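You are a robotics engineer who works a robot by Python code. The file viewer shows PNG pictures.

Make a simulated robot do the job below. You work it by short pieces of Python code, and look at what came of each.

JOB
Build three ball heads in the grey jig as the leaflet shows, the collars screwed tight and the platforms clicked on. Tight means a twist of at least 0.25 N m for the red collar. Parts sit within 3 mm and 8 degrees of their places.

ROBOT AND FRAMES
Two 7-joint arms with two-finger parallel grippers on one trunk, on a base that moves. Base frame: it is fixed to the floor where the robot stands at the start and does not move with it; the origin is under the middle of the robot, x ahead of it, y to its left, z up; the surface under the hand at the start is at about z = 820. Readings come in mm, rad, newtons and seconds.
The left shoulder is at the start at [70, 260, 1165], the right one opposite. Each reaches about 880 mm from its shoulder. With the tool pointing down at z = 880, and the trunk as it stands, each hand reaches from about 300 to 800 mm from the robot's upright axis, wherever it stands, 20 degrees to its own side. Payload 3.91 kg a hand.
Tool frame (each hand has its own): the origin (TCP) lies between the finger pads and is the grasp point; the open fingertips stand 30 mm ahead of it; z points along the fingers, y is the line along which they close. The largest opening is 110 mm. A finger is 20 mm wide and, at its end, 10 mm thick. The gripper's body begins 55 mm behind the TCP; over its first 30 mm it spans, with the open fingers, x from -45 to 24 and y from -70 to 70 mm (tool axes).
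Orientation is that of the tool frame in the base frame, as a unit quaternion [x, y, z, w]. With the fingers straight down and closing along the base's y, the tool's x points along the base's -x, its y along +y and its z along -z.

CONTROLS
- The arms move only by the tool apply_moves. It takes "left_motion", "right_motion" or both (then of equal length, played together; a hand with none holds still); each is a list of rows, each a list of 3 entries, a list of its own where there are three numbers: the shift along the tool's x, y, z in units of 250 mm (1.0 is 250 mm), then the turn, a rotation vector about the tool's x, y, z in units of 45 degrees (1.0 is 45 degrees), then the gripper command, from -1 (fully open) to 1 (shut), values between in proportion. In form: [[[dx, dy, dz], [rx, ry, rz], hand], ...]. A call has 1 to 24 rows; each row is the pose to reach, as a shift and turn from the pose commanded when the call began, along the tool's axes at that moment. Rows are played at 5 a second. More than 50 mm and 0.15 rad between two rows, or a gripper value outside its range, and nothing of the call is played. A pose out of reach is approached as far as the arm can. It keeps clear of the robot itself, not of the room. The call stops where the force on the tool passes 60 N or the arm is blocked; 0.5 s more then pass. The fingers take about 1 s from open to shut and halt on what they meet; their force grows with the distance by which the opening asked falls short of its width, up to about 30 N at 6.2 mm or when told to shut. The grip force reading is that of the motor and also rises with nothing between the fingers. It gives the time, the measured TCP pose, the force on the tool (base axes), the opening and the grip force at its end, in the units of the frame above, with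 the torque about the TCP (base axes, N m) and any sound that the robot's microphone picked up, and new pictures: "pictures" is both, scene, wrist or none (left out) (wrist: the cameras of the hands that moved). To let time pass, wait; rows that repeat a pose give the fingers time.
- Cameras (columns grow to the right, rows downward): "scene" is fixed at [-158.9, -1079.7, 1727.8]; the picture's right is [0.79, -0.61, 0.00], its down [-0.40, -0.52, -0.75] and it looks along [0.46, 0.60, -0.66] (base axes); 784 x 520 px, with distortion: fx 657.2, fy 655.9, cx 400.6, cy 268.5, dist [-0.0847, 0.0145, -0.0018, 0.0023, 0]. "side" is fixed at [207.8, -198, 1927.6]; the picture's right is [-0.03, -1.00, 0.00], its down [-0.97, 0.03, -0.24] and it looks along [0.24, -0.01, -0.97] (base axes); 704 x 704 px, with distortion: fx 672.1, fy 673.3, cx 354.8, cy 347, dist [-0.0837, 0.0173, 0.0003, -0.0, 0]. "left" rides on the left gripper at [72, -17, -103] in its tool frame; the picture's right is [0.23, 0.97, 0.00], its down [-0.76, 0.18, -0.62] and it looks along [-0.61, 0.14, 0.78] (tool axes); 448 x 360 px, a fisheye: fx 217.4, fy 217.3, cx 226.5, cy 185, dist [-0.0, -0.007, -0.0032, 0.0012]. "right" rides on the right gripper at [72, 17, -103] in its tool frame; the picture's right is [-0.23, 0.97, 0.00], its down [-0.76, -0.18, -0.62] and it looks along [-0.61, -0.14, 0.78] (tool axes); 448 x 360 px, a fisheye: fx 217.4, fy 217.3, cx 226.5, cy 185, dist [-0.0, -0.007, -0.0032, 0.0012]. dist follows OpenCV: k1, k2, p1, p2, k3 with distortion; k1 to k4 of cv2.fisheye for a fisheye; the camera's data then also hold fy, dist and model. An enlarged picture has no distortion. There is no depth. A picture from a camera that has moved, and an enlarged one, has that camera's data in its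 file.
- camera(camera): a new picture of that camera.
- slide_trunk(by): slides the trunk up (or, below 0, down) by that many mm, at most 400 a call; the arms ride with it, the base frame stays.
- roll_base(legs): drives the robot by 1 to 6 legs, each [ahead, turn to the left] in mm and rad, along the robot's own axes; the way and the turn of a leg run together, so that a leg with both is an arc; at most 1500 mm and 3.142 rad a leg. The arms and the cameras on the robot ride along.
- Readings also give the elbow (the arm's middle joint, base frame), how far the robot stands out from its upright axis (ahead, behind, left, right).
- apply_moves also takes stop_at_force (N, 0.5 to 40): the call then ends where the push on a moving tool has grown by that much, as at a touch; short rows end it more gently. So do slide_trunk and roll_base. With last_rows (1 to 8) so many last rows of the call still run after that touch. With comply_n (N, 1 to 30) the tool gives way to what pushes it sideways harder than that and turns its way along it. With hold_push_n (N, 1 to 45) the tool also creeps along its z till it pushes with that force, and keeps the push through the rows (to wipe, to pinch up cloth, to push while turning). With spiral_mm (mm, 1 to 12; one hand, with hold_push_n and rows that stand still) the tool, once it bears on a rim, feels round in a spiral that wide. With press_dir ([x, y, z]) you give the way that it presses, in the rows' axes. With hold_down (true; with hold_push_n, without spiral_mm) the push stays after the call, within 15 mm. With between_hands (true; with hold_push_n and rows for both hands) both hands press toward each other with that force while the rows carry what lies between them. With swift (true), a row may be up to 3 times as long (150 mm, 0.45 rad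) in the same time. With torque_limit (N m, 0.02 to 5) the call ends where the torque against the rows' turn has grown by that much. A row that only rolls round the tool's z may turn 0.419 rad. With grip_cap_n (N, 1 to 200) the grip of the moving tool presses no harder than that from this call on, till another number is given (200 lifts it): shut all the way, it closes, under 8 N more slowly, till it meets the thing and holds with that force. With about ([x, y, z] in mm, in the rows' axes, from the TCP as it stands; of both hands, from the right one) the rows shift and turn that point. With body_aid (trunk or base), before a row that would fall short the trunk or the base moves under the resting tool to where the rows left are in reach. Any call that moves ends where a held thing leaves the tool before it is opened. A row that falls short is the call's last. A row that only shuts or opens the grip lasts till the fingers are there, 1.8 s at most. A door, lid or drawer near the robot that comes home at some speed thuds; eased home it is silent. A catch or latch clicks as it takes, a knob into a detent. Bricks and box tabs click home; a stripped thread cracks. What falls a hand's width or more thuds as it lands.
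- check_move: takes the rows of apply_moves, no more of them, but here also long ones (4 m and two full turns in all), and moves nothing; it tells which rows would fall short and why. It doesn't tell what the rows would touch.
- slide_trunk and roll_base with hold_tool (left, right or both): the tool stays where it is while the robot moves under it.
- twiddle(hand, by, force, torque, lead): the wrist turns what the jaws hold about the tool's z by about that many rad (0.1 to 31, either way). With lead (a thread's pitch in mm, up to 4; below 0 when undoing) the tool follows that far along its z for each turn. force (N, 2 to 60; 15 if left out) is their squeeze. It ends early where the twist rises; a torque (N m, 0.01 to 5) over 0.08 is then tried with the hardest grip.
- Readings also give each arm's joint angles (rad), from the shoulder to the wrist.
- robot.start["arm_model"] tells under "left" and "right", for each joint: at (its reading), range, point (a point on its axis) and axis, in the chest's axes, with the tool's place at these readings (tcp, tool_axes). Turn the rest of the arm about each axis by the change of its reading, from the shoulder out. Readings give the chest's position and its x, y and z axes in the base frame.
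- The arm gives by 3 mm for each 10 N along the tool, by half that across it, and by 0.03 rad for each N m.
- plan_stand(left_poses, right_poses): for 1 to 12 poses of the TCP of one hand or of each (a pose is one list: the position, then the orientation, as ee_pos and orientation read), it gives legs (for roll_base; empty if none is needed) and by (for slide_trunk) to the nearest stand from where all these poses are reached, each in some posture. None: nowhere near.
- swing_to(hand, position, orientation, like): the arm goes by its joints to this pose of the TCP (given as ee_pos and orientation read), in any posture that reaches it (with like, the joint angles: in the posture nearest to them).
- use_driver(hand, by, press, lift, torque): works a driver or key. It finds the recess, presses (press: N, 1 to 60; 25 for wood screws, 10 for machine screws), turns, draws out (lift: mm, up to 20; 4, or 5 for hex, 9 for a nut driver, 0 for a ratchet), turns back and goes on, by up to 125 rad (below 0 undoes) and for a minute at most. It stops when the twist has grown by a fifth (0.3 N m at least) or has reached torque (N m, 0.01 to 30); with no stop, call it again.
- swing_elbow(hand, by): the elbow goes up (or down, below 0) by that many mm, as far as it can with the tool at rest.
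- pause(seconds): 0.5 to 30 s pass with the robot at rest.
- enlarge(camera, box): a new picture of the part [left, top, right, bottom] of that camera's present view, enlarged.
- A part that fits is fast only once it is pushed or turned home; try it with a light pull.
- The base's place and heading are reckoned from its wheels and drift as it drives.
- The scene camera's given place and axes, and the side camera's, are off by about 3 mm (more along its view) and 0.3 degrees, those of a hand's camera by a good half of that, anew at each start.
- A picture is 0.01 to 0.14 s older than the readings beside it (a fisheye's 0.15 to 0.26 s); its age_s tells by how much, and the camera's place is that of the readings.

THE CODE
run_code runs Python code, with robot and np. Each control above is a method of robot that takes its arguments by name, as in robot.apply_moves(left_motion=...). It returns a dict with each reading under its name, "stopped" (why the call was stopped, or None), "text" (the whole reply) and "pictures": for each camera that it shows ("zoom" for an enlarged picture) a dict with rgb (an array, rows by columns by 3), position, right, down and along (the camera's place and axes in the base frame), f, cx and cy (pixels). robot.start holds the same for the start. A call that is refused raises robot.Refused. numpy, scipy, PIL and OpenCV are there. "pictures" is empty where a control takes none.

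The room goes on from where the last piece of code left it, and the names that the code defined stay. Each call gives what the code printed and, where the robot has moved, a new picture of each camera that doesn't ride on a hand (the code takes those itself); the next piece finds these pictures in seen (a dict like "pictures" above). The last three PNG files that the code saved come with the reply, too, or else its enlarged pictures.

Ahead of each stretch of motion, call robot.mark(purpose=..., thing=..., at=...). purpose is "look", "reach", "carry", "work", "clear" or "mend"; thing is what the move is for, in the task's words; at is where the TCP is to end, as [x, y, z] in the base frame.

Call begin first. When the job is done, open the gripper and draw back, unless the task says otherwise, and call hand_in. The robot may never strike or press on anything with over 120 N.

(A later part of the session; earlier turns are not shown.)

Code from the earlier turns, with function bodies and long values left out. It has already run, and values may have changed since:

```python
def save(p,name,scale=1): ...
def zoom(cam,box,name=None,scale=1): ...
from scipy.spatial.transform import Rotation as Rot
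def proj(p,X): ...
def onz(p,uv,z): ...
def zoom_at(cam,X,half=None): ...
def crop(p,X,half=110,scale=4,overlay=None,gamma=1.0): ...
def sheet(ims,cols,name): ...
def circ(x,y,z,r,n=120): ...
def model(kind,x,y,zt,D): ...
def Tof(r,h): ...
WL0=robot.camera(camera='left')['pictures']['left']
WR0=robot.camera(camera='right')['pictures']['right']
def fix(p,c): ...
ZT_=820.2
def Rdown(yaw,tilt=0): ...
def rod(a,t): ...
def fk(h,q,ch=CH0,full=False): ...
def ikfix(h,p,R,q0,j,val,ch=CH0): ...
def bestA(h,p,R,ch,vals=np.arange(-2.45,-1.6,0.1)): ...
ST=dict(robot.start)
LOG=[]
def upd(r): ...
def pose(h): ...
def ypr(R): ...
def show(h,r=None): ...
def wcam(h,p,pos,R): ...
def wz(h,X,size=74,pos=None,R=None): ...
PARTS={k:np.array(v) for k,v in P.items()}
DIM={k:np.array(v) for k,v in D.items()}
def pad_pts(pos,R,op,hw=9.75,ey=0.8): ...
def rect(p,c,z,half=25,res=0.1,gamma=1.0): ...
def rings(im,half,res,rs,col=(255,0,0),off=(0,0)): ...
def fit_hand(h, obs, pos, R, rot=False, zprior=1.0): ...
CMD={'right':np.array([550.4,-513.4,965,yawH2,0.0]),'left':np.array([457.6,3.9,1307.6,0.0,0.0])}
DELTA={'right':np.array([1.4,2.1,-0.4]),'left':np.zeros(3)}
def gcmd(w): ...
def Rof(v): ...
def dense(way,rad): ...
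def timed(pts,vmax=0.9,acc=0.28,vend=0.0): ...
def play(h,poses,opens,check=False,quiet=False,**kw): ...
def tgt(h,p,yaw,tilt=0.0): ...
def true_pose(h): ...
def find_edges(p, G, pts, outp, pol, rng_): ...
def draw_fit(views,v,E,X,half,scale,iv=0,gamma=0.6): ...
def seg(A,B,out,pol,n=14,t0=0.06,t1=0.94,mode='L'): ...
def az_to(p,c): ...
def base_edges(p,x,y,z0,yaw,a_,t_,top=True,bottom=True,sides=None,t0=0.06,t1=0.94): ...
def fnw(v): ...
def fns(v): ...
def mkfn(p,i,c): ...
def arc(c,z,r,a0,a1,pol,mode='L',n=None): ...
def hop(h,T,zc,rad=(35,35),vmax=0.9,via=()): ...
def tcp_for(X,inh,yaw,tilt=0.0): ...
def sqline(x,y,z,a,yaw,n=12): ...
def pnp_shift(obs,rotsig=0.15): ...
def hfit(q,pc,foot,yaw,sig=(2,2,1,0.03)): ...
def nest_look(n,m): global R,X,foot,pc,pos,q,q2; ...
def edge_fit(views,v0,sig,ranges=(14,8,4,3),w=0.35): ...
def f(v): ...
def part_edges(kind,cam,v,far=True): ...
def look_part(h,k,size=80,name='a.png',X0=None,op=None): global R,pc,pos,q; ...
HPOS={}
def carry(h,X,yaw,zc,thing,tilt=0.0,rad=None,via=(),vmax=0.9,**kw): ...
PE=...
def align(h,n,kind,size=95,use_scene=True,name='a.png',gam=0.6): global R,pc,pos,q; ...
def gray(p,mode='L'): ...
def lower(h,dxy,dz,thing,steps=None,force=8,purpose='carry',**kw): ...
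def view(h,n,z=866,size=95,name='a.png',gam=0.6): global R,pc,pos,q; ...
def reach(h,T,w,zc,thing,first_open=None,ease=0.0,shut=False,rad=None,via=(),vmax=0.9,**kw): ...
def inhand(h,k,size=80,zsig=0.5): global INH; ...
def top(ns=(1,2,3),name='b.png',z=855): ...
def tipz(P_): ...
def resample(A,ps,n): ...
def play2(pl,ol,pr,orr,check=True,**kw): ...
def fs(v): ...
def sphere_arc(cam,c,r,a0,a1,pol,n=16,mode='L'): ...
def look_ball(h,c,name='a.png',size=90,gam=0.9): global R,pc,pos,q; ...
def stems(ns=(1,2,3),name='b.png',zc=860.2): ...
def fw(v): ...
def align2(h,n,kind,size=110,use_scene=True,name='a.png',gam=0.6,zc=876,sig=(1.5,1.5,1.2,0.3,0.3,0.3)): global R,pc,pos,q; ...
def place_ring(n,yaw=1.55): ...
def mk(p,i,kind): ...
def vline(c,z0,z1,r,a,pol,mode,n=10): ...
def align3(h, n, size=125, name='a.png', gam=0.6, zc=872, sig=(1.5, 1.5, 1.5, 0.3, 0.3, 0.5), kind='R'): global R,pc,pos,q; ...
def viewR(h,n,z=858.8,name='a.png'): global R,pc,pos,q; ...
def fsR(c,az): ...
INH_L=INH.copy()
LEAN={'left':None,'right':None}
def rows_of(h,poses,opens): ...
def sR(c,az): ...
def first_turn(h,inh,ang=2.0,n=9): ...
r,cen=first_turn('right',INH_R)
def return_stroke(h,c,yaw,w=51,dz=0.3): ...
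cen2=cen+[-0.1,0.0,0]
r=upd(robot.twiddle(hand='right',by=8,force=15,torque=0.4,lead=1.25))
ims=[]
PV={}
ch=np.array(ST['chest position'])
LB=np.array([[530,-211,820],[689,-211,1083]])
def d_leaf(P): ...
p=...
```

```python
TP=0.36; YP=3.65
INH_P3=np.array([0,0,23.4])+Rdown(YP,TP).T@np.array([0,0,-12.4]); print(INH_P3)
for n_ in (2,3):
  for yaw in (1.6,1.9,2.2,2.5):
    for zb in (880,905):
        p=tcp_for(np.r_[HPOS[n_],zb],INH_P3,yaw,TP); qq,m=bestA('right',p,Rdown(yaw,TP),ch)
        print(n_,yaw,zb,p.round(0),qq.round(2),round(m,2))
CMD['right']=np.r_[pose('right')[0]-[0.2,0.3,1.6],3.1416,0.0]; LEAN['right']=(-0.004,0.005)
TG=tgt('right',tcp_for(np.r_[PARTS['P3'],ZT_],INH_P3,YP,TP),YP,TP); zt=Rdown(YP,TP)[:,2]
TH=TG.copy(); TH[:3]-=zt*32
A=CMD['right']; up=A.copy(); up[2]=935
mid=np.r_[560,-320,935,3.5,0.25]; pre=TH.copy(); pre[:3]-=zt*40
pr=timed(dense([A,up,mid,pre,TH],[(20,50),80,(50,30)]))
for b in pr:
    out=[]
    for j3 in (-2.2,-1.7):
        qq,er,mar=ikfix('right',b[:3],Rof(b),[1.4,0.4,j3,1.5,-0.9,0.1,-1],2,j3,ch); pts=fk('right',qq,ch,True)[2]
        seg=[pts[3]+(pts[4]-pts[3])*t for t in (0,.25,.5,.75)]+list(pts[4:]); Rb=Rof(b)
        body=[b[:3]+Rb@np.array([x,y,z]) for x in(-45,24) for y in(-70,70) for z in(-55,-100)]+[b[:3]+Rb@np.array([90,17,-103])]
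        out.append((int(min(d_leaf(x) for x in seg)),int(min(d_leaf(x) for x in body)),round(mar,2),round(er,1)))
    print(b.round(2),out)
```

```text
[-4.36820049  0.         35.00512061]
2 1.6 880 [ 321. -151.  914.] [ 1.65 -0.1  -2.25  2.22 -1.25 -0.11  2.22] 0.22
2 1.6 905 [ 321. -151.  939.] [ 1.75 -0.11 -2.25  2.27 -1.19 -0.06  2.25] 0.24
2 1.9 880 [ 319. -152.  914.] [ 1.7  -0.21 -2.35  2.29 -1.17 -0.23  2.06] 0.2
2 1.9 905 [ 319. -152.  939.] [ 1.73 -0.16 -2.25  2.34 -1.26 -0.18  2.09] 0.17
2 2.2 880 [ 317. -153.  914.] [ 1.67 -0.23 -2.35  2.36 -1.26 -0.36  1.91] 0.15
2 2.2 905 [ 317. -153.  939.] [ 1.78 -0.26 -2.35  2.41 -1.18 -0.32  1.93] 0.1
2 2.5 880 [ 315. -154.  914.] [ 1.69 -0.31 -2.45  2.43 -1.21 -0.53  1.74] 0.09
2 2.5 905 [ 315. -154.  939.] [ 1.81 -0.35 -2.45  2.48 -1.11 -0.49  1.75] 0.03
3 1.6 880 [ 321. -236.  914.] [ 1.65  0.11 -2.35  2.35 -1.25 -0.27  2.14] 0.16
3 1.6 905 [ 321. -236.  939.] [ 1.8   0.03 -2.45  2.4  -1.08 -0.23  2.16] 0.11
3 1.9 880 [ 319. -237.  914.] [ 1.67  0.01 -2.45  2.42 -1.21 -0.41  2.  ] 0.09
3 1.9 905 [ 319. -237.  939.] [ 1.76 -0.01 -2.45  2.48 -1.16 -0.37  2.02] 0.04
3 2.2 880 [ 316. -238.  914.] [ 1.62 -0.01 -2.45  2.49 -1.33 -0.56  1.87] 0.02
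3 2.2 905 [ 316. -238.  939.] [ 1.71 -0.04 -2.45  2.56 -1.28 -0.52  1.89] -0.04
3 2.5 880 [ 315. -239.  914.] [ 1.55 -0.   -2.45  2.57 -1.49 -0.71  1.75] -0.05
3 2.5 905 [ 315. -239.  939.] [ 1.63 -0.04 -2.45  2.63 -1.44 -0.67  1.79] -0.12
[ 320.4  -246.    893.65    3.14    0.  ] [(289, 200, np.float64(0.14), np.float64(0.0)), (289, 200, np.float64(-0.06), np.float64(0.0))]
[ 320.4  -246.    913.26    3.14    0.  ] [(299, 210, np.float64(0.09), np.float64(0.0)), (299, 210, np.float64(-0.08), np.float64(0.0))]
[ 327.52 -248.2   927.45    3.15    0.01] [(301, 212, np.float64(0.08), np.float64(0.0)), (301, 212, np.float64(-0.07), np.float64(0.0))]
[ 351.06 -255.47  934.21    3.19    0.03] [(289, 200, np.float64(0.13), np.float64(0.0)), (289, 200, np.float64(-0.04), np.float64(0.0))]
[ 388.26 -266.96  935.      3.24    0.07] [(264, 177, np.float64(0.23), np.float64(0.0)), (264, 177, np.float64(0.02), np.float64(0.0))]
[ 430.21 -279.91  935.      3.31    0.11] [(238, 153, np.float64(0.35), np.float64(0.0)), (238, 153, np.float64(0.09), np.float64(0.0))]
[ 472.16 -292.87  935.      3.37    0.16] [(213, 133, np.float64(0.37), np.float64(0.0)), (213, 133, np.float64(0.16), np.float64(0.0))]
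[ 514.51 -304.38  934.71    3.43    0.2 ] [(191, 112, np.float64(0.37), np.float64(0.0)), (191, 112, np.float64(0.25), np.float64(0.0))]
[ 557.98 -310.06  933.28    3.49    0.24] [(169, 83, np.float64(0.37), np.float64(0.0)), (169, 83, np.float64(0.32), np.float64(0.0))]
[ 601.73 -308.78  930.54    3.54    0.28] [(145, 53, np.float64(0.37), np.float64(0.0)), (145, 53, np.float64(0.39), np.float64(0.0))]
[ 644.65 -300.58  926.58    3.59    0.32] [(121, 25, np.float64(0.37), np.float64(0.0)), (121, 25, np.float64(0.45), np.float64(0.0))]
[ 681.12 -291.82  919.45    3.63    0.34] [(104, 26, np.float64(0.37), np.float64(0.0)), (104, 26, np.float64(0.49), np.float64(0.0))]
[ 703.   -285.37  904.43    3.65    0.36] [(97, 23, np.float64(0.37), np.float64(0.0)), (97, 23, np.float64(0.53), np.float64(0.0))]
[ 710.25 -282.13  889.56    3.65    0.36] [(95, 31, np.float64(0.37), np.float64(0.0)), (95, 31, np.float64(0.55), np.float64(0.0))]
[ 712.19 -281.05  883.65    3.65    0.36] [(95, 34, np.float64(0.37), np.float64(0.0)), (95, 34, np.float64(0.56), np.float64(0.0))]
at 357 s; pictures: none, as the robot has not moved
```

```python
pz=fix(zoom('scene',[395,180,500,260]),'scene'); save(pz,'a.png')
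YP=3.85
TG=tgt('right',tcp_for(np.r_[PARTS['P3'],ZT_],INH_P3,YP,TP),YP,TP); zt=Rdown(YP,TP)[:,2]
TH=TG.copy(); TH[:3]-=zt*28
A=CMD['right']; up=A.copy(); up[2]=934
mid=np.r_[560,-345,934,3.6,0.24]; pre=TH.copy(); pre[:3]+=[-14,-32,26]
pr=timed(dense([A,up,mid,pre,TH],[(16,50),90,(60,30)]))
def clear_report(pr):
  for b in pr:
    out=[]
    for j3 in (-2.2,):
        qq,er,mar=ikfix('right',b[:3],Rof(b),[1.4,0.4,j3,1.5,-0.9,0.1,-1],2,j3,ch); pts=fk('right',qq,ch,True)[2]
        seg=[pts[3]+(pts[4]-pts[3])*t for t in (0,.25,.5,.75)]+list(pts[4:]); Rb=Rof(b)
        body=[b[:3]+Rb@np.array([x,y,z]) for x in(-45,24) for y in(-70,70) for z in(-55,-100)]+[b[:3]+Rb@np.array([90,17,-103])]
        out.append((int(min(d_leaf(x) for x in seg)),int(min(d_leaf(x) for x in body)),'ymax',int(max(x[1] for x in body)),round(float(mar),2),round(float(er),1)))
    print(b.round(2),out)
clear_report(list(pr)+[TG])
INH=INH_L.copy()
TL=tgt('left',tcp_for(np.r_[HPOS[1],877.0],INH_L,2.6),2.6)
pl=hop('left',TL,934,rad=((55,70),(35,14))); print(len(pl),len(pr))
n=len(pr); pl=resample(CMD['left'],pl,n)
print(np.round(pl,1))
play2(pl,[0]*n,pr,[65,65,65]+[50]*(n-3),check='only')
```

```text
[ 320.4  -246.    893.18    3.14    0.  ] [(289, 200, 'ymax', -175, 0.14, 0.0)]
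[ 320.4  -246.    911.92    3.14    0.  ] [(298, 209, 'ymax', -175, 0.1, 0.0)]
[ 324.47 -247.68  926.07    3.15    0.  ] [(303, 214, 'ymax', -177, 0.07, 0.0)]
[ 343.09 -255.37  932.56    3.19    0.02] [(293, 205, 'ymax', -184, 0.11, 0.0)]
[ 374.31 -268.27  934.      3.24    0.05] [(274, 186, 'ymax', -196, 0.19, 0.0)]
[ 413.34 -284.4   934.      3.32    0.09] [(250, 164, 'ymax', -212, 0.31, 0.0)]
[ 452.58 -300.62  934.      3.39    0.13] [(229, 146, 'ymax', -228, 0.37, 0.0)]
[ 491.95 -316.51  933.88    3.47    0.17] [(211, 133, 'ymax', -245, 0.37, 0.0)]
[ 532.62 -328.46  932.33    3.55    0.21] [(194, 111, 'ymax', -259, 0.37, 0.0)]
[ 574.47 -334.29  928.68    3.62    0.25] [(177, 89, 'ymax', -267, 0.37, 0.0)]
[ 616.39 -332.65  922.63    3.7     0.29] [(159, 68, 'ymax', -269, 0.37, 0.0)]
[ 657.07 -324.35  914.49    3.77    0.32] [(143, 53, 'ymax', -264, 0.37, 0.0)]
[ 689.37 -312.89  904.34    3.82    0.35] [(130, 52, 'ymax', -256, 0.37, 0.0)]
[ 707.62 -299.08  892.73    3.85    0.36] [(120, 45, 'ymax', -243, 0.37, 0.0)]
[ 713.58 -287.69  883.45    3.85    0.36] [(111, 39, 'ymax', -232, 0.37, 0.0)]
[ 715.49 -283.33  879.91    3.85    0.36] [(107, 38, 'ymax', -228, 0.37, 0.0)]
[ 722.98 -276.91  853.7     3.85    0.36] [(109, 52, 'ymax', -221, 0.37, 0.0)]
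12 16
[[317.  155.3 856.7   2.6   0. ]
 [317.  155.6 868.2   2.6   0. ]
 [317.  154.7 886.2   2.6   0. ]
 [317.1 149.3 906.6   2.6   0. ]
 [317.2 137.1 921.    2.6   0. ]
 [317.3 116.7 930.2   2.6   0. ]
 [317.5  88.7 934.1   2.6   0. ]
 [317.8  56.3 934.    2.6   0. ]
 [318.   24.1 934.    2.6   0. ]
 [318.2  -6.6 934.    2.6   0. ]
 [318.4 -33.3 934.    2.6   0. ]
 [318.6 -53.8 933.3   2.6   0. ]
 [318.7 -68.3 929.5   2.6   0. ]
 [318.7 -74.2 921.3   2.6   0. ]
 [318.7 -74.6 912.7   2.6   0. ]
 [318.7 -74.6 909.2   2.6   0. ]]
every row is in reach
at 357 s; pictures: scene, side, a.png
```

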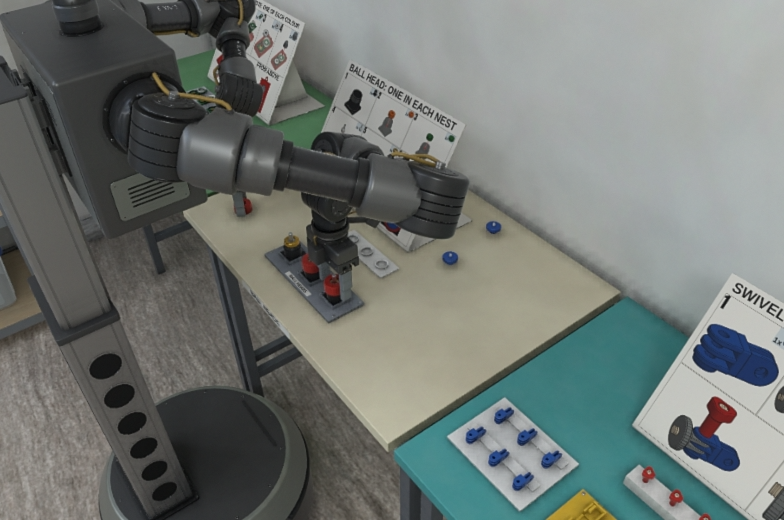

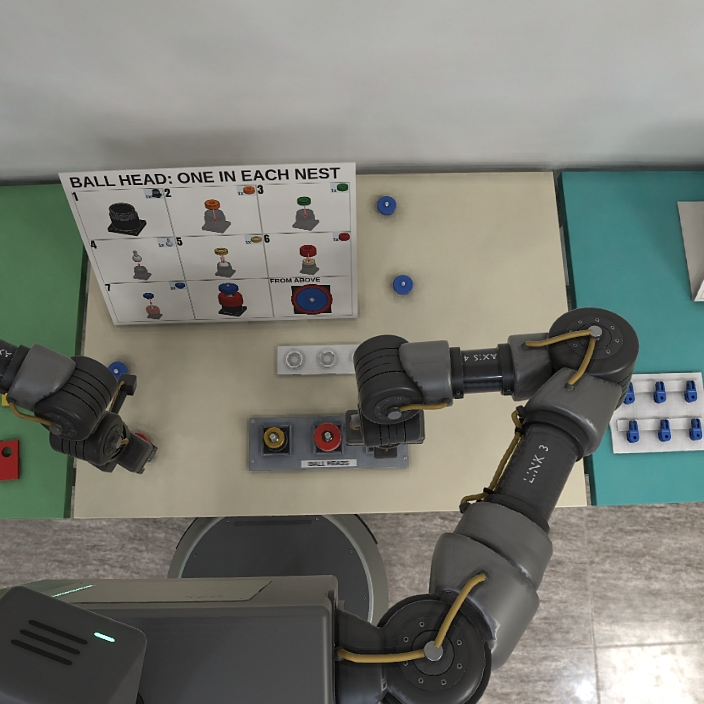

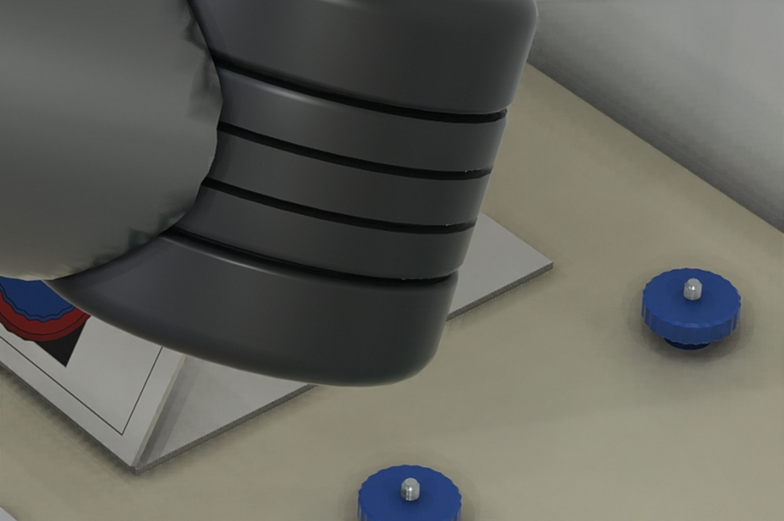

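```python
robot.mark(purpose='carry',thing='red collar',at=(TL[:3]+DELTA['left']).round(1).tolist())
r=play2(pl,[0]*n,pr,[65,65,65]+[50]*(n-3),check=True)
LEAN['right']=None
HAND='left'; INH=INH_L.copy()
v,P_=align2('left',1,'R',size=125,name='a.png',zc=878)
```

```text
left t 359.6 p [315.4  89.9 935.7] yaw/lean (2.5949, array([ 0.0014, -0.0025])) F [0.3, 0.3, 0.4] T [-0.05, 0.03, 0.0] op 0.1 gf 23.8 q [ 1.65  0.06 -2.02  2.32 -1.19 -0.24  0.08] chest z 1278.3 stopped stopped in row 9 (left hand): the held thing left the tool; the commanded pose is now the measured one
  >> left joints allow a turn about the tool's z of: [2.967, -2.793] | right joints allow a turn about the tool's z of: [3.665, -2.443] | stopped in row 9 (left hand): the held thing left the tool; the commanded pose is now the measured one
right t 359.6 p [ 454.2 -298.9  936. ] yaw/lean (-2.8803, array([0.1263, 0.0347])) F [-0.4, 0.6, -0.7] T [-0.08, 0.02, 0.0] op 49.6 gf 0.0 q [ 1.6   0.83 -1.95  2.08 -1.17 -0.25 -0.62] chest z 1278.3 stopped stopped in row 9 (left hand): the held thing left the tool; the commanded pose is now the measured one
read-cmd [ -1.6 -65.4  83.2] [133.8 -52.9  50. ]
hand off [ 1.32 -0.49 -0.  ] in-hand [ 0.06 -0.03 -0.  ] (21, 1.19, 0.57) part [321.43 154.8  820.32] to housing axis [   0.33 -229.45]
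at 360 s; pictures: scene, side, a.png
```

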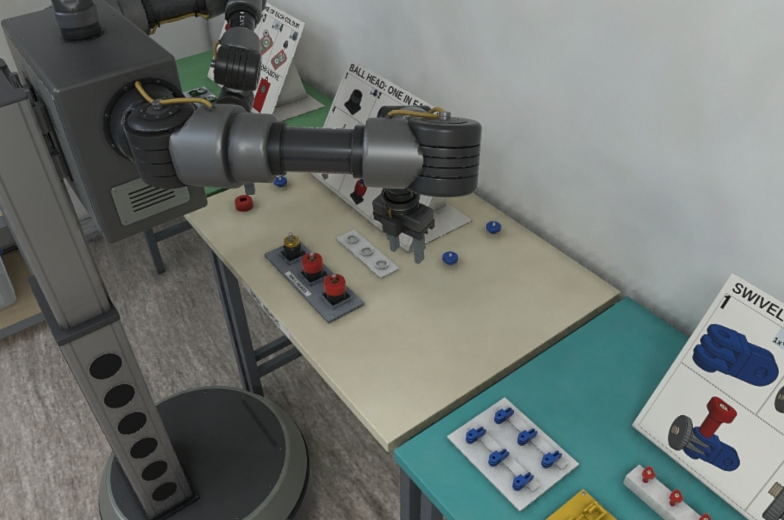

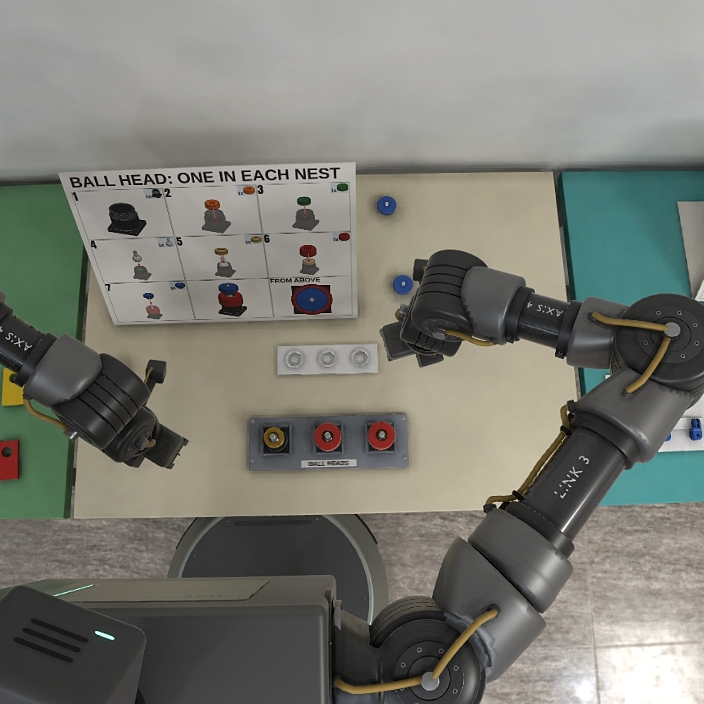

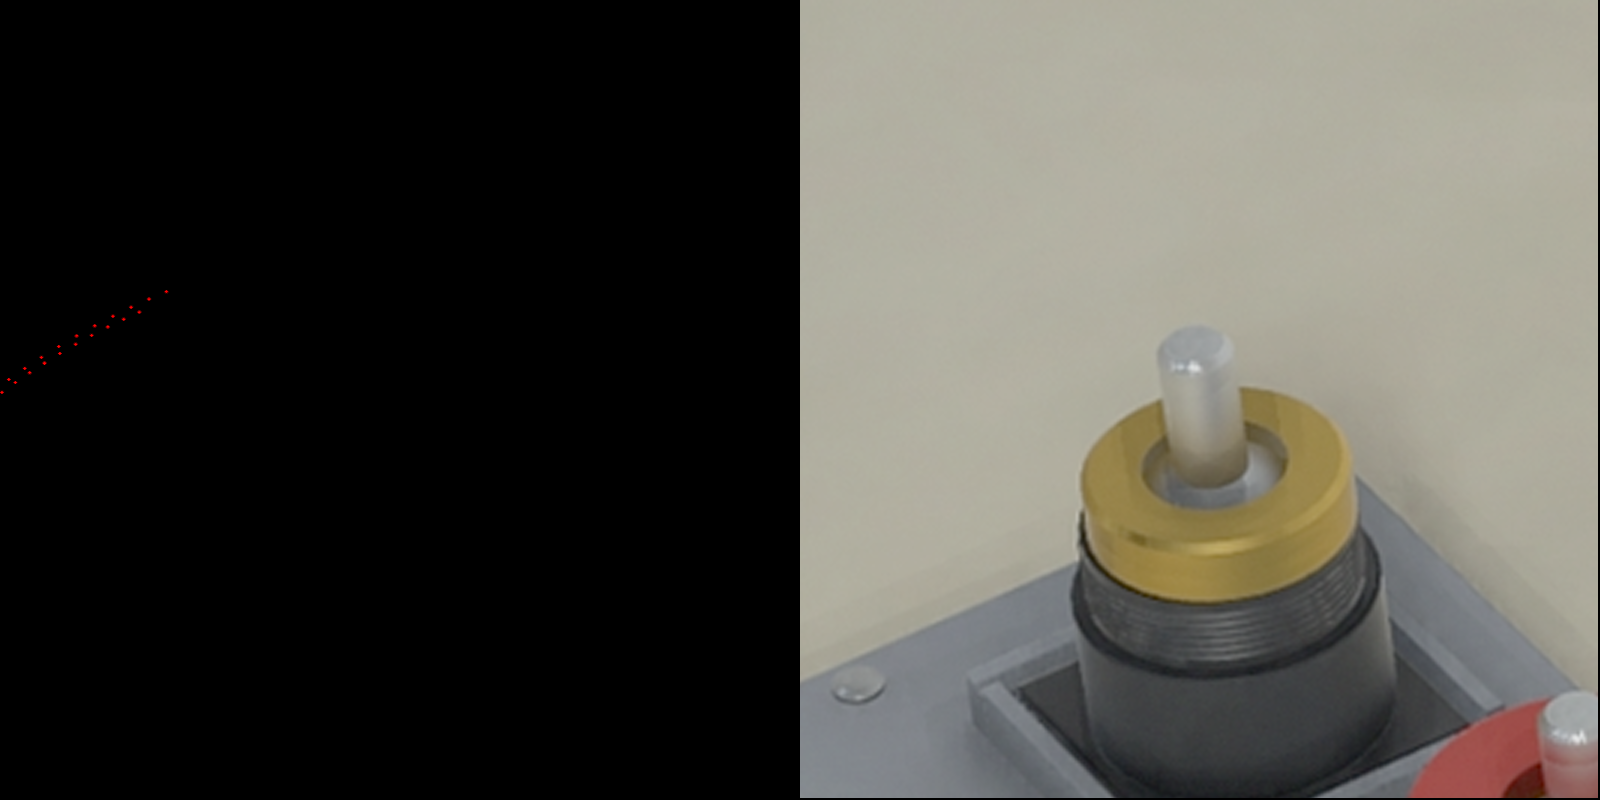

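```python
print(r['text'])
for l in LOG[-14:]:
    print(l.get('time_s'),l.get('left_ee_pos'),l.get('left_opening'),l.get('left_grasp_force'),l.get('left_wrist_force'),l.get('left_torque'),l.get('chest position'))
X=np.r_[PARTS['R2'],830]
pc=fix(zoom_at('scene',X),'scene'); pos,R=pose('left'); q=wcam('left',wz('left',X,110,pos,R),pos,R)
ov=[(circ(*PARTS['R2'],ZT_,21.37,30),(0,255,0)),(circ(*PARTS['R2'],ZT_+21.1,19.5,30),(0,255,0))]
sheet([crop(q,X,200,2,gamma=.8,overlay=ov)[0],crop(pc,X,133,3,gamma=.8,overlay=ov)[0]],2,'a.png')
save(robot.camera(camera='left')['pictures']['left'],'b.png',2)
```

```text
time_s: 359.6
left_ee_pos: [315.4, 89.9, 935.7]
left_orientation: [0.963, -0.27, 0.001, 0.001]
left_wrist_force: [0.3, 0.3, 0.4]
left_torque: [-0.05, 0.03, 0.0]
left_opening: 0.1
left_grasp_force: 23.8
left_joint angles: [1.646, 0.059, -2.021, 2.321, -1.187, -0.241, 0.08]
left_elbow: [448.4, 256.0, 1295.6]
right_ee_pos: [454.2, -298.9, 936.0]
right_orientation: [0.989, 0.13, 0.065, -0.009]
right_wrist_force: [-0.4, 0.6, -0.7]
right_torque: [-0.08, 0.02, 0.0]
right_opening: 49.6
right_grasp_force: 0.0
right_joint angles: [1.604, 0.826, -1.946, 2.08, -1.169, -0.253, -0.62]
right_elbow: [345.6, -517.9, 1274.5]
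left joints allow a turn about the tool's z of: [2.967, -2.793]
right joints allow a turn about the tool's z of: [3.665, -2.443]
trunk travel left (down, up): [-789.0, 151.0]
robot x, y, heading: [-2.7, -0.1, 0.001]
stands out: [541.0, 284.0, 343.0, 590.0]
chest position: [-0.3, 4.1, 1278.3]
chest axes: [[1.0, 0.0, 0.0008], [0.0, 1.0, -0.004], [-0.0008, 0.004, 1.0]]
stopped in row 9 (left hand): the held thing left the tool; the commanded pose is now the measured one
140.1 [377.7, 294.9, 931.3] 56.1 0.0 [0.3, -0.3, 0.1] [0.0, -0.03, 0.0] [-0.2, 0.2, 1302.4]
144.5 [377.7, 294.9, 931.3] 56.1 0.1 [0.0, 0.3, -0.1] [0.0, -0.02, 0.0] [1.3, 0.1, 1299.5]
147.5 [377.4, 295.1, 931.0] 56.1 0.0 [0.9, -0.3, 0.0] [-0.02, -0.01, -0.01] [0.3, 0.5, 1293.5]
150.3 [377.4, 295.1, 930.8] 56.1 0.2 [0.9, 0.4, -0.7] [0.01, 0.02, 0.01] [0.4, 0.5, 1293.4]
177.0 [377.3, 295.0, 931.0] 56.1 0.0 [-0.1, 0.5, 0.4] [0.0, 0.0, -0.02] [1.1, 0.5, 1292.6]
244.9 [377.3, 294.9, 931.0] 56.1 0.0 [0.1, 0.2, 0.3] [0.01, -0.02, -0.03] [1.1, 0.4, 1292.6]
250.2 [313.6, 156.3, 852.8] 42.1 29.8 [0.3, -1.0, 0.3] [0.03, -0.01, -0.02] [-0.7, 0.0, 1294.2]
253.1 [313.5, 156.3, 852.9] 42.1 29.8 [1.0, 0.5, -0.4] [-0.03, 0.05, 0.0] [1.4, 0.3, 1294.1]
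255.8 [313.5, 156.2, 852.8] 42.1 29.4 [0.6, -0.1, 0.0] [-0.03, 0.01, 0.02] [1.4, 0.2, 1294.1]
258.1 [313.3, 156.2, 853.0] 42.1 30.3 [0.5, -0.4, 0.3] [-0.02, 0.0, 0.0] [0.9, 0.2, 1294.2]
261.4 [313.6, 156.3, 852.9] 42.1 30.1 [-0.8, 0.2, -0.1] [0.01, -0.02, 0.04] [0.6, 0.5, 1289.5]
322.8 [313.5, 156.2, 852.9] 42.1 29.6 [0.7, 0.4, 0.2] [0.03, -0.02, 0.02] [0.5, 0.2, 1289.5]
357.4 [313.5, 156.2, 852.9] 42.1 30.0 [-0.7, -0.3, -0.2] [0.0, -0.01, 0.02] [0.5, 0.3, 1289.5]
359.6 [315.4, 89.9, 935.7] 0.1 23.8 [0.3, 0.3, 0.4] [-0.05, 0.03, 0.0] [-0.3, 4.1, 1278.3]
at 360 s; pictures: a.png, b.png
```

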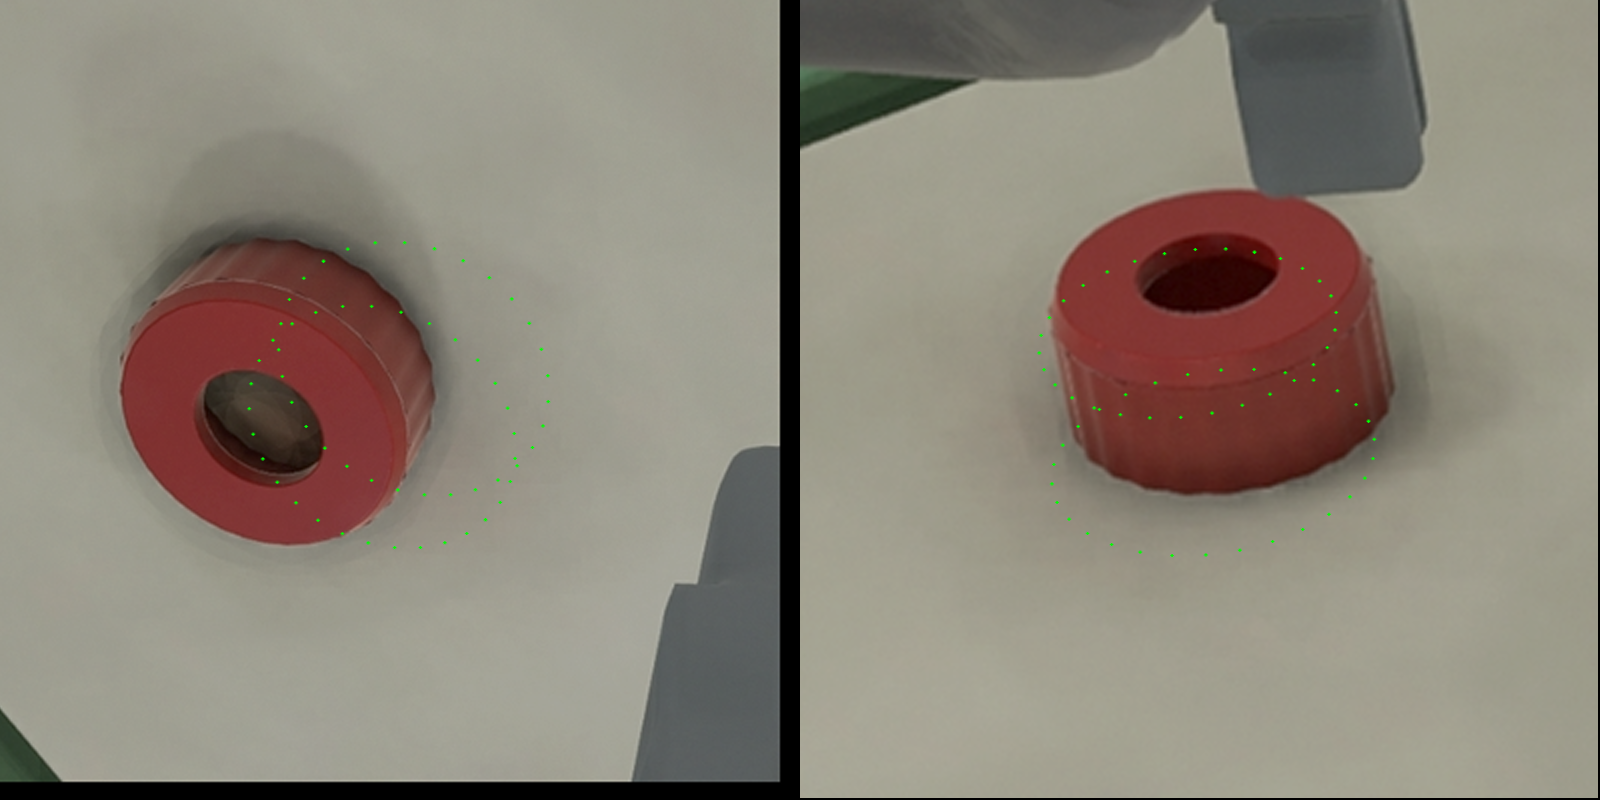

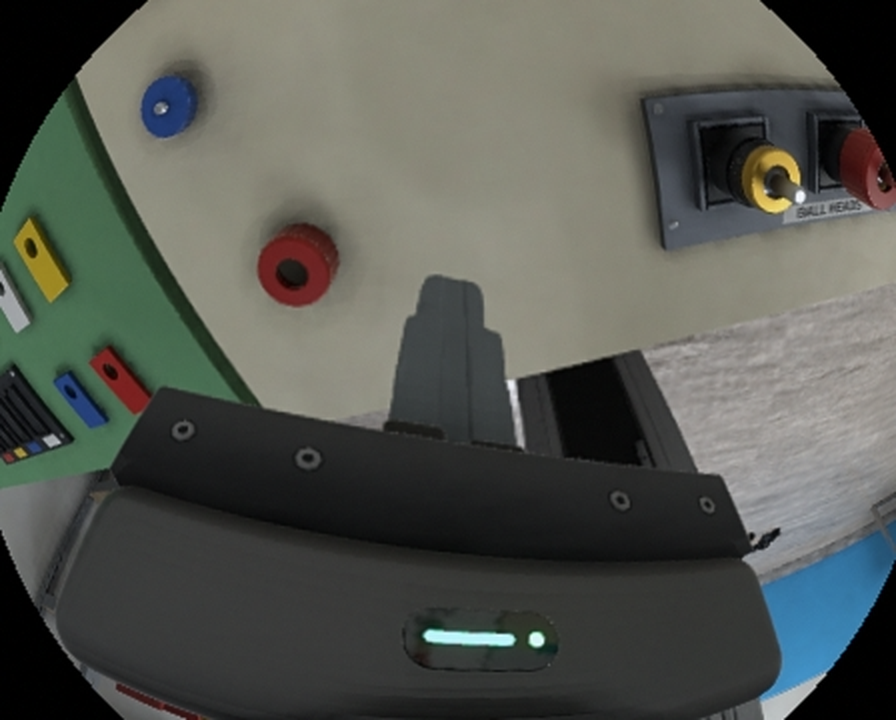

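```python
g=onz(pc,[ *(proj(pc,np.r_[PARTS['R2'],ZT_])[0]+np.array([20,-60])/3)],ZT_); print(g)
def fsR2(c,az): return [arc(c,c[2],21.37,az-70,az+70,-1,'R'),arc(c,c[2]+21.09,19.51,az+180-5,az+180+60,-1,'R'),arc(c,c[2]+21.09,9.43,az-60,az+60,1,'L',12),vline(c,c[2]+1,c[2]+14,21.5,az+89,-1,'R'),vline(c,c[2]+1,c[2]+14,21.5,az-89,-1,'R')]
vw=[(pc,lambda v:fsR2(v,az_to(pc,v)))]
v,E,st=edge_fit(vw,g,[3,3,0.1],ranges=(14,8,4,3)); print('scene',v.round(2),st); C2=v.copy()
im0=draw_fit(vw,v,E,C2+[0,0,10],133,3,0,.8)
q=wcam('left',wz('left',C2+[0,0,10],90,pos,R),pos,R)
vw=[(q,lambda v:PE['R']['w'](C2-v,az_to(q,C2)))]
v,E,st=edge_fit(vw,[0,0,0],[3,3,1.5],ranges=(25,14,7,4,3)); print('true-read',v.round(2),st)
sheet([draw_fit(vw,v,E,C2+[0,0,10],200,2,0,.8),im0],2,'a.png')
print(pose('left'),pose('right'))
```

```text
[326.41109639 167.08308016 820.2       ]
scene [326.48 167.4  820.2 ] (73, 0.09, 1.0)
true-read [ 2.32 -6.22 -0.07] (52, 0.27, 1.0)
(array([315.4,  89.9, 935.7]), array([[ 0.8542375 , -0.51988111,  0.00138562],
       [-0.51987711, -0.8542375 , -0.00246533],
       [ 0.00246533,  0.00138562, -0.999996  ]])) (array([ 454.2, -298.9,  936. ]), array([[ 0.95772155,  0.25848396,  0.12631501],
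       [ 0.25614238, -0.96601513,  0.03472537],
       [ 0.13099816, -0.00090261, -0.9913822 ]]))
at 360 s; pictures: a.png
```

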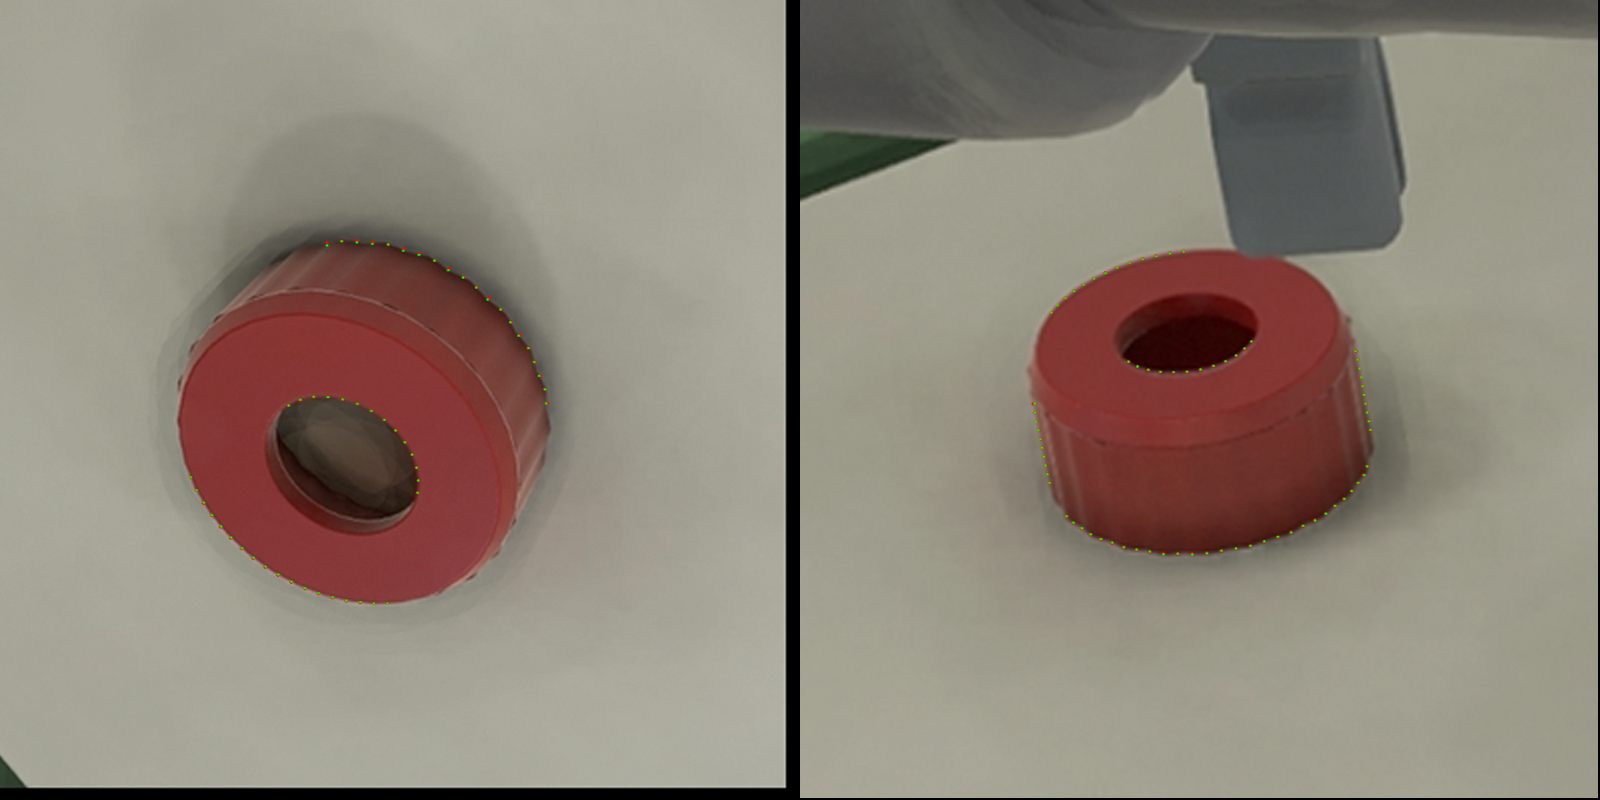

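```python
def pose_from_cam(h):
    p=robot.camera(camera=h)['pictures'][h]
    sg=1 if h=='right' else -1
    r_=np.array([-0.23*sg,0.97,0]); 
    W0=WR0 if h=='right' else WL0
    p0,R0=Tof(robot.start,h)
    s=robot.start['pictures'][h]
    M0=np.stack([s['right'],s['down'],s['along']],1); M=np.stack([p['right'],p['down'],p['along']],1)
    Rn=M@np.linalg.inv(M0)@R0; Rn=Rot.from_matrix(Rn).as_matrix()
    off=R0.T@(np.array(s['position'])-p0)
    return np.array(p['position'])-Rn@off,Rn,p.get('age_s')
for h in ('left','right'):
    p_,R_,ag=pose_from_cam(h); print(h,p_.round(1),ypr(R_),ag,'read',pose(h)[0])
```

```text
left [314.1  88.8 936.7] (2.5951, array([0.0021, 0.0003])) 0.201 read [315.4  89.9 935.7]
right [ 452.1 -298.7  937.6] (-2.8819, array([0.1265, 0.0334])) 0.164 read [ 454.2 -298.9  936. ]
at 360 s; pictures: none, as the robot has not moved
```

```python
PARTS['R2']=C2[:2].copy()
CMD['left']=np.array([314.9,89.6,935.7,2.595,0.0]); LEAN['left']=(0.0017,-0.001)
CMD['right']=np.array([453.2,-298.8,936.0,3.402,0.131]); LEAN['right']=None
TL=tgt('left',[*(PARTS['R2']-[0.5,0]),853.8],2.6)
A=CMD['left']; pl=timed(dense([A,np.r_[TL[:2],925,2.6,0],TL],[(60,42)]))
A=CMD['right']; mid=np.r_[570,-345,934,3.62,0.25]
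pr=timed(dense([A,mid,pre,TH],[70,(60,30)]))
clear_report(pr)
n=len(pr); print(len(pl),n); pl=resample(CMD['left'],pl,n); print(pl.round(1))
robot.mark(purpose='mend',thing='red collar',at=(TL[:3]+DELTA['left']).round(1).tolist())
r=play2(pl,[64]*n,pr,[50]*n,check=True)
LEAN['left']=None
inhand('left','R2',size=115)
```

```text
[ 459.48 -301.28  935.89    3.41    0.14] [(225, 142, 'ymax', -229, 0.37, 0.0)]
[ 476.62 -308.06  935.6     3.45    0.15] [(217, 136, 'ymax', -236, 0.37, 0.0)]
[ 504.61 -319.14  935.12    3.5     0.18] [(205, 127, 'ymax', -248, 0.37, 0.0)]
[ 542.75 -330.78  933.38    3.57    0.22] [(191, 107, 'ymax', -262, 0.37, 0.0)]
[ 583.28 -335.54  929.12    3.64    0.26] [(175, 86, 'ymax', -269, 0.37, 0.0)]
[ 623.66 -332.55  922.43    3.71    0.29] [(158, 66, 'ymax', -269, 0.37, 0.0)]
[ 662.36 -323.58  913.8     3.78    0.33] [(141, 53, 'ymax', -264, 0.37, 0.0)]
[ 691.95 -311.76  903.38    3.83    0.35] [(130, 52, 'ymax', -255, 0.37, 0.0)]
[ 708.3  -298.21  892.02    3.85    0.36] [(119, 44, 'ymax', -242, 0.37, 0.0)]
[ 713.69 -287.44  883.24    3.85    0.36] [(110, 39, 'ymax', -232, 0.37, 0.0)]
[ 715.49 -283.33  879.91    3.85    0.36] [(107, 38, 'ymax', -228, 0.37, 0.0)]
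7 11
[[315.3  92.8 935.2   2.6   0. ]
 [316.5 101.4 934.2   2.6   0. ]
 [318.3 115.2 932.    2.6   0. ]
 [320.7 133.7 926.5   2.6   0. ]
 [323.  150.9 917.4   2.6   0. ]
 [324.4 161.3 905.1   2.6   0. ]
 [325.  165.6 889.4   2.6   0. ]
 [325.1 166.4 873.7   2.6   0. ]
 [325.1 166.4 862.4   2.6   0. ]
 [325.1 166.4 855.2   2.6   0. ]
 [325.1 166.4 852.5   2.6   0. ]]
left t 362.2 p [325.5 164.  852.7] yaw/lean (2.6012, array([0.0005, 0.0019])) F [-0.1, 0.0, -0.3] T [0.02, 0.05, 0.01] op 63.8 gf 0.1 q [ 1.45  0.31 -2.16  2.23 -1.12 -0.47 -0.26] chest z 1277.9 stopped None
  >> left joints allow a turn about the tool's z of: [2.793, -3.142] | right joints allow a turn about the tool's z of: [6.283, -1.745]
right t 362.2 p [ 717.4 -285.1  876.8] yaw/lean (-2.4388, array([0.2629, 0.2265])) F [0.7, 0.2, 0.4] T [0.0, -0.03, -0.03] op 49.6 gf 0.0 q [ 1.44  0.39 -2.02  0.8  -0.75  0.3  -1.68] chest z 1277.9 stopped None
read-cmd [ 0.4 -2.4  0.2] [ 1.9 -1.8 -3.1]
in hand [-1.17 -2.07 33.41] (52, 0.97, 0.63)
at 362 s; pictures: scene, side, a.png
```

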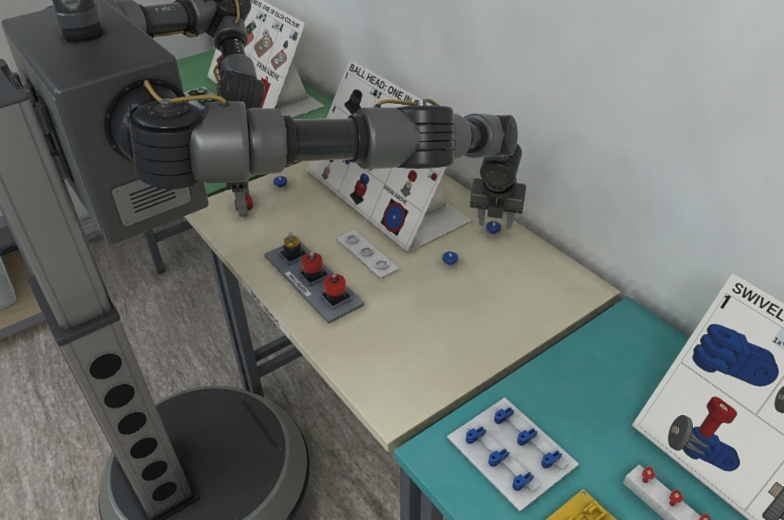

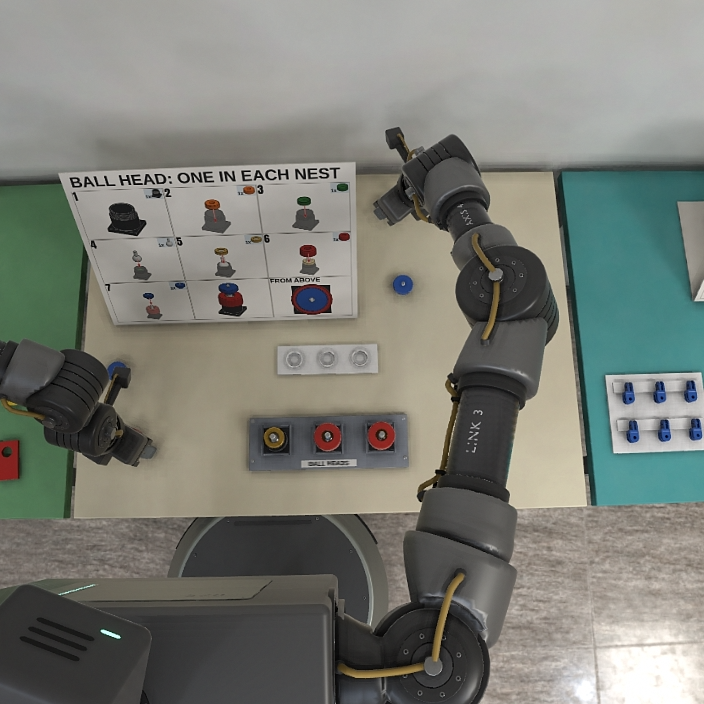

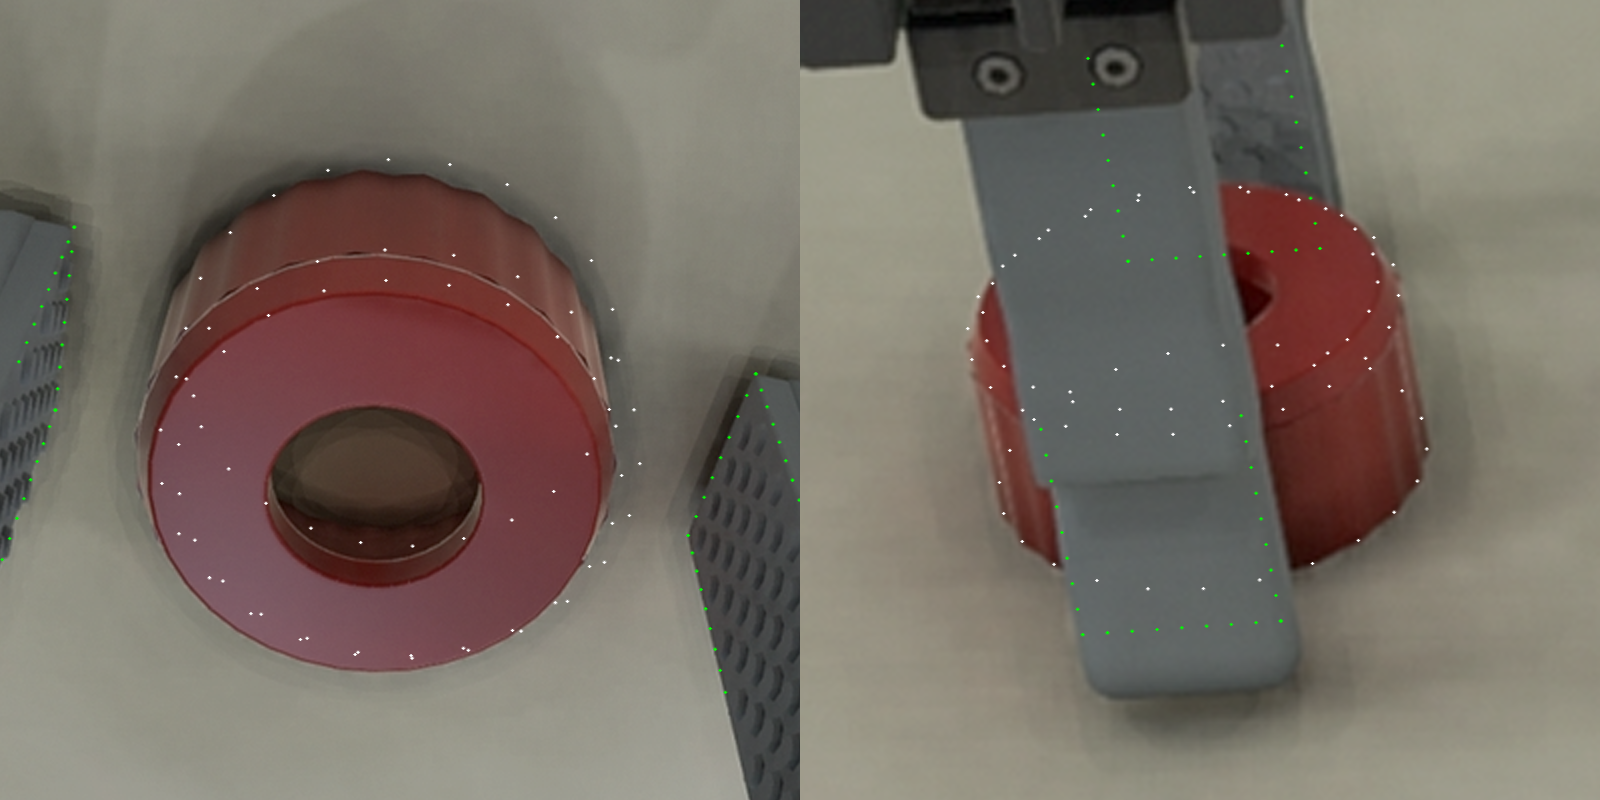

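```python
inhand('left','R2',size=115,zsig=2.0); I2=INH.copy()
pos,R=true_pose('left')
I=np.array([(I2[0]-1.17)/2,I2[1],(I2[2]+33.41)/2]); print(I)
true_now=np.r_[PARTS['R2'],ZT_]-R@I; print('true',true_now.round(1),'read',pose('left')[0],'assumed',pos.round(1))
CMD['left'][:3]=true_now-DELTA['left']
TL=tgt('left',[*PARTS['R2'],min(true_now[2],853.6)],2.6); print(TL-CMD['left'])
robot.mark(purpose='mend',thing='red collar',at=(TL[:3]+DELTA['left']).round(1).tolist())
r=play('left',[TL,TL],[54,0],grip_cap_n=200)
inhand('left','R2',size=115,zsig=1.0); INH_L=INH.copy()
```

```text
in hand [-0.57 -2.15 32.08] (52, 0.57, 0.94)
[-0.87102823 -2.14683775 32.74529674]
true [326.1 165.1 852.9] read [325.5 164.  852.7] assumed [326.  167.4 853.8]
[0.36032351 2.28861737 0.         0.         0.        ]
left t 363.4 p [327.1 167.2 852.1] yaw/lean (2.6031, array([ 0., -0.])) F [0.6, 0.6, -0.1] T [-0.02, 0.02, 0.02] op 42.2 gf 30.1 q [ 1.45  0.32 -2.16  2.23 -1.12 -0.47 -0.27] chest z 1277.8 stopped None
  >> left joints allow a turn about the tool's z of: [2.793, -3.142]
   rows 2 read-cmd [1.5 0.8 0.5]
in hand [-0.44 -0.25 32.  ] (52, 0.62, 0.98)
at 363 s; pictures: scene, side, a.png
```

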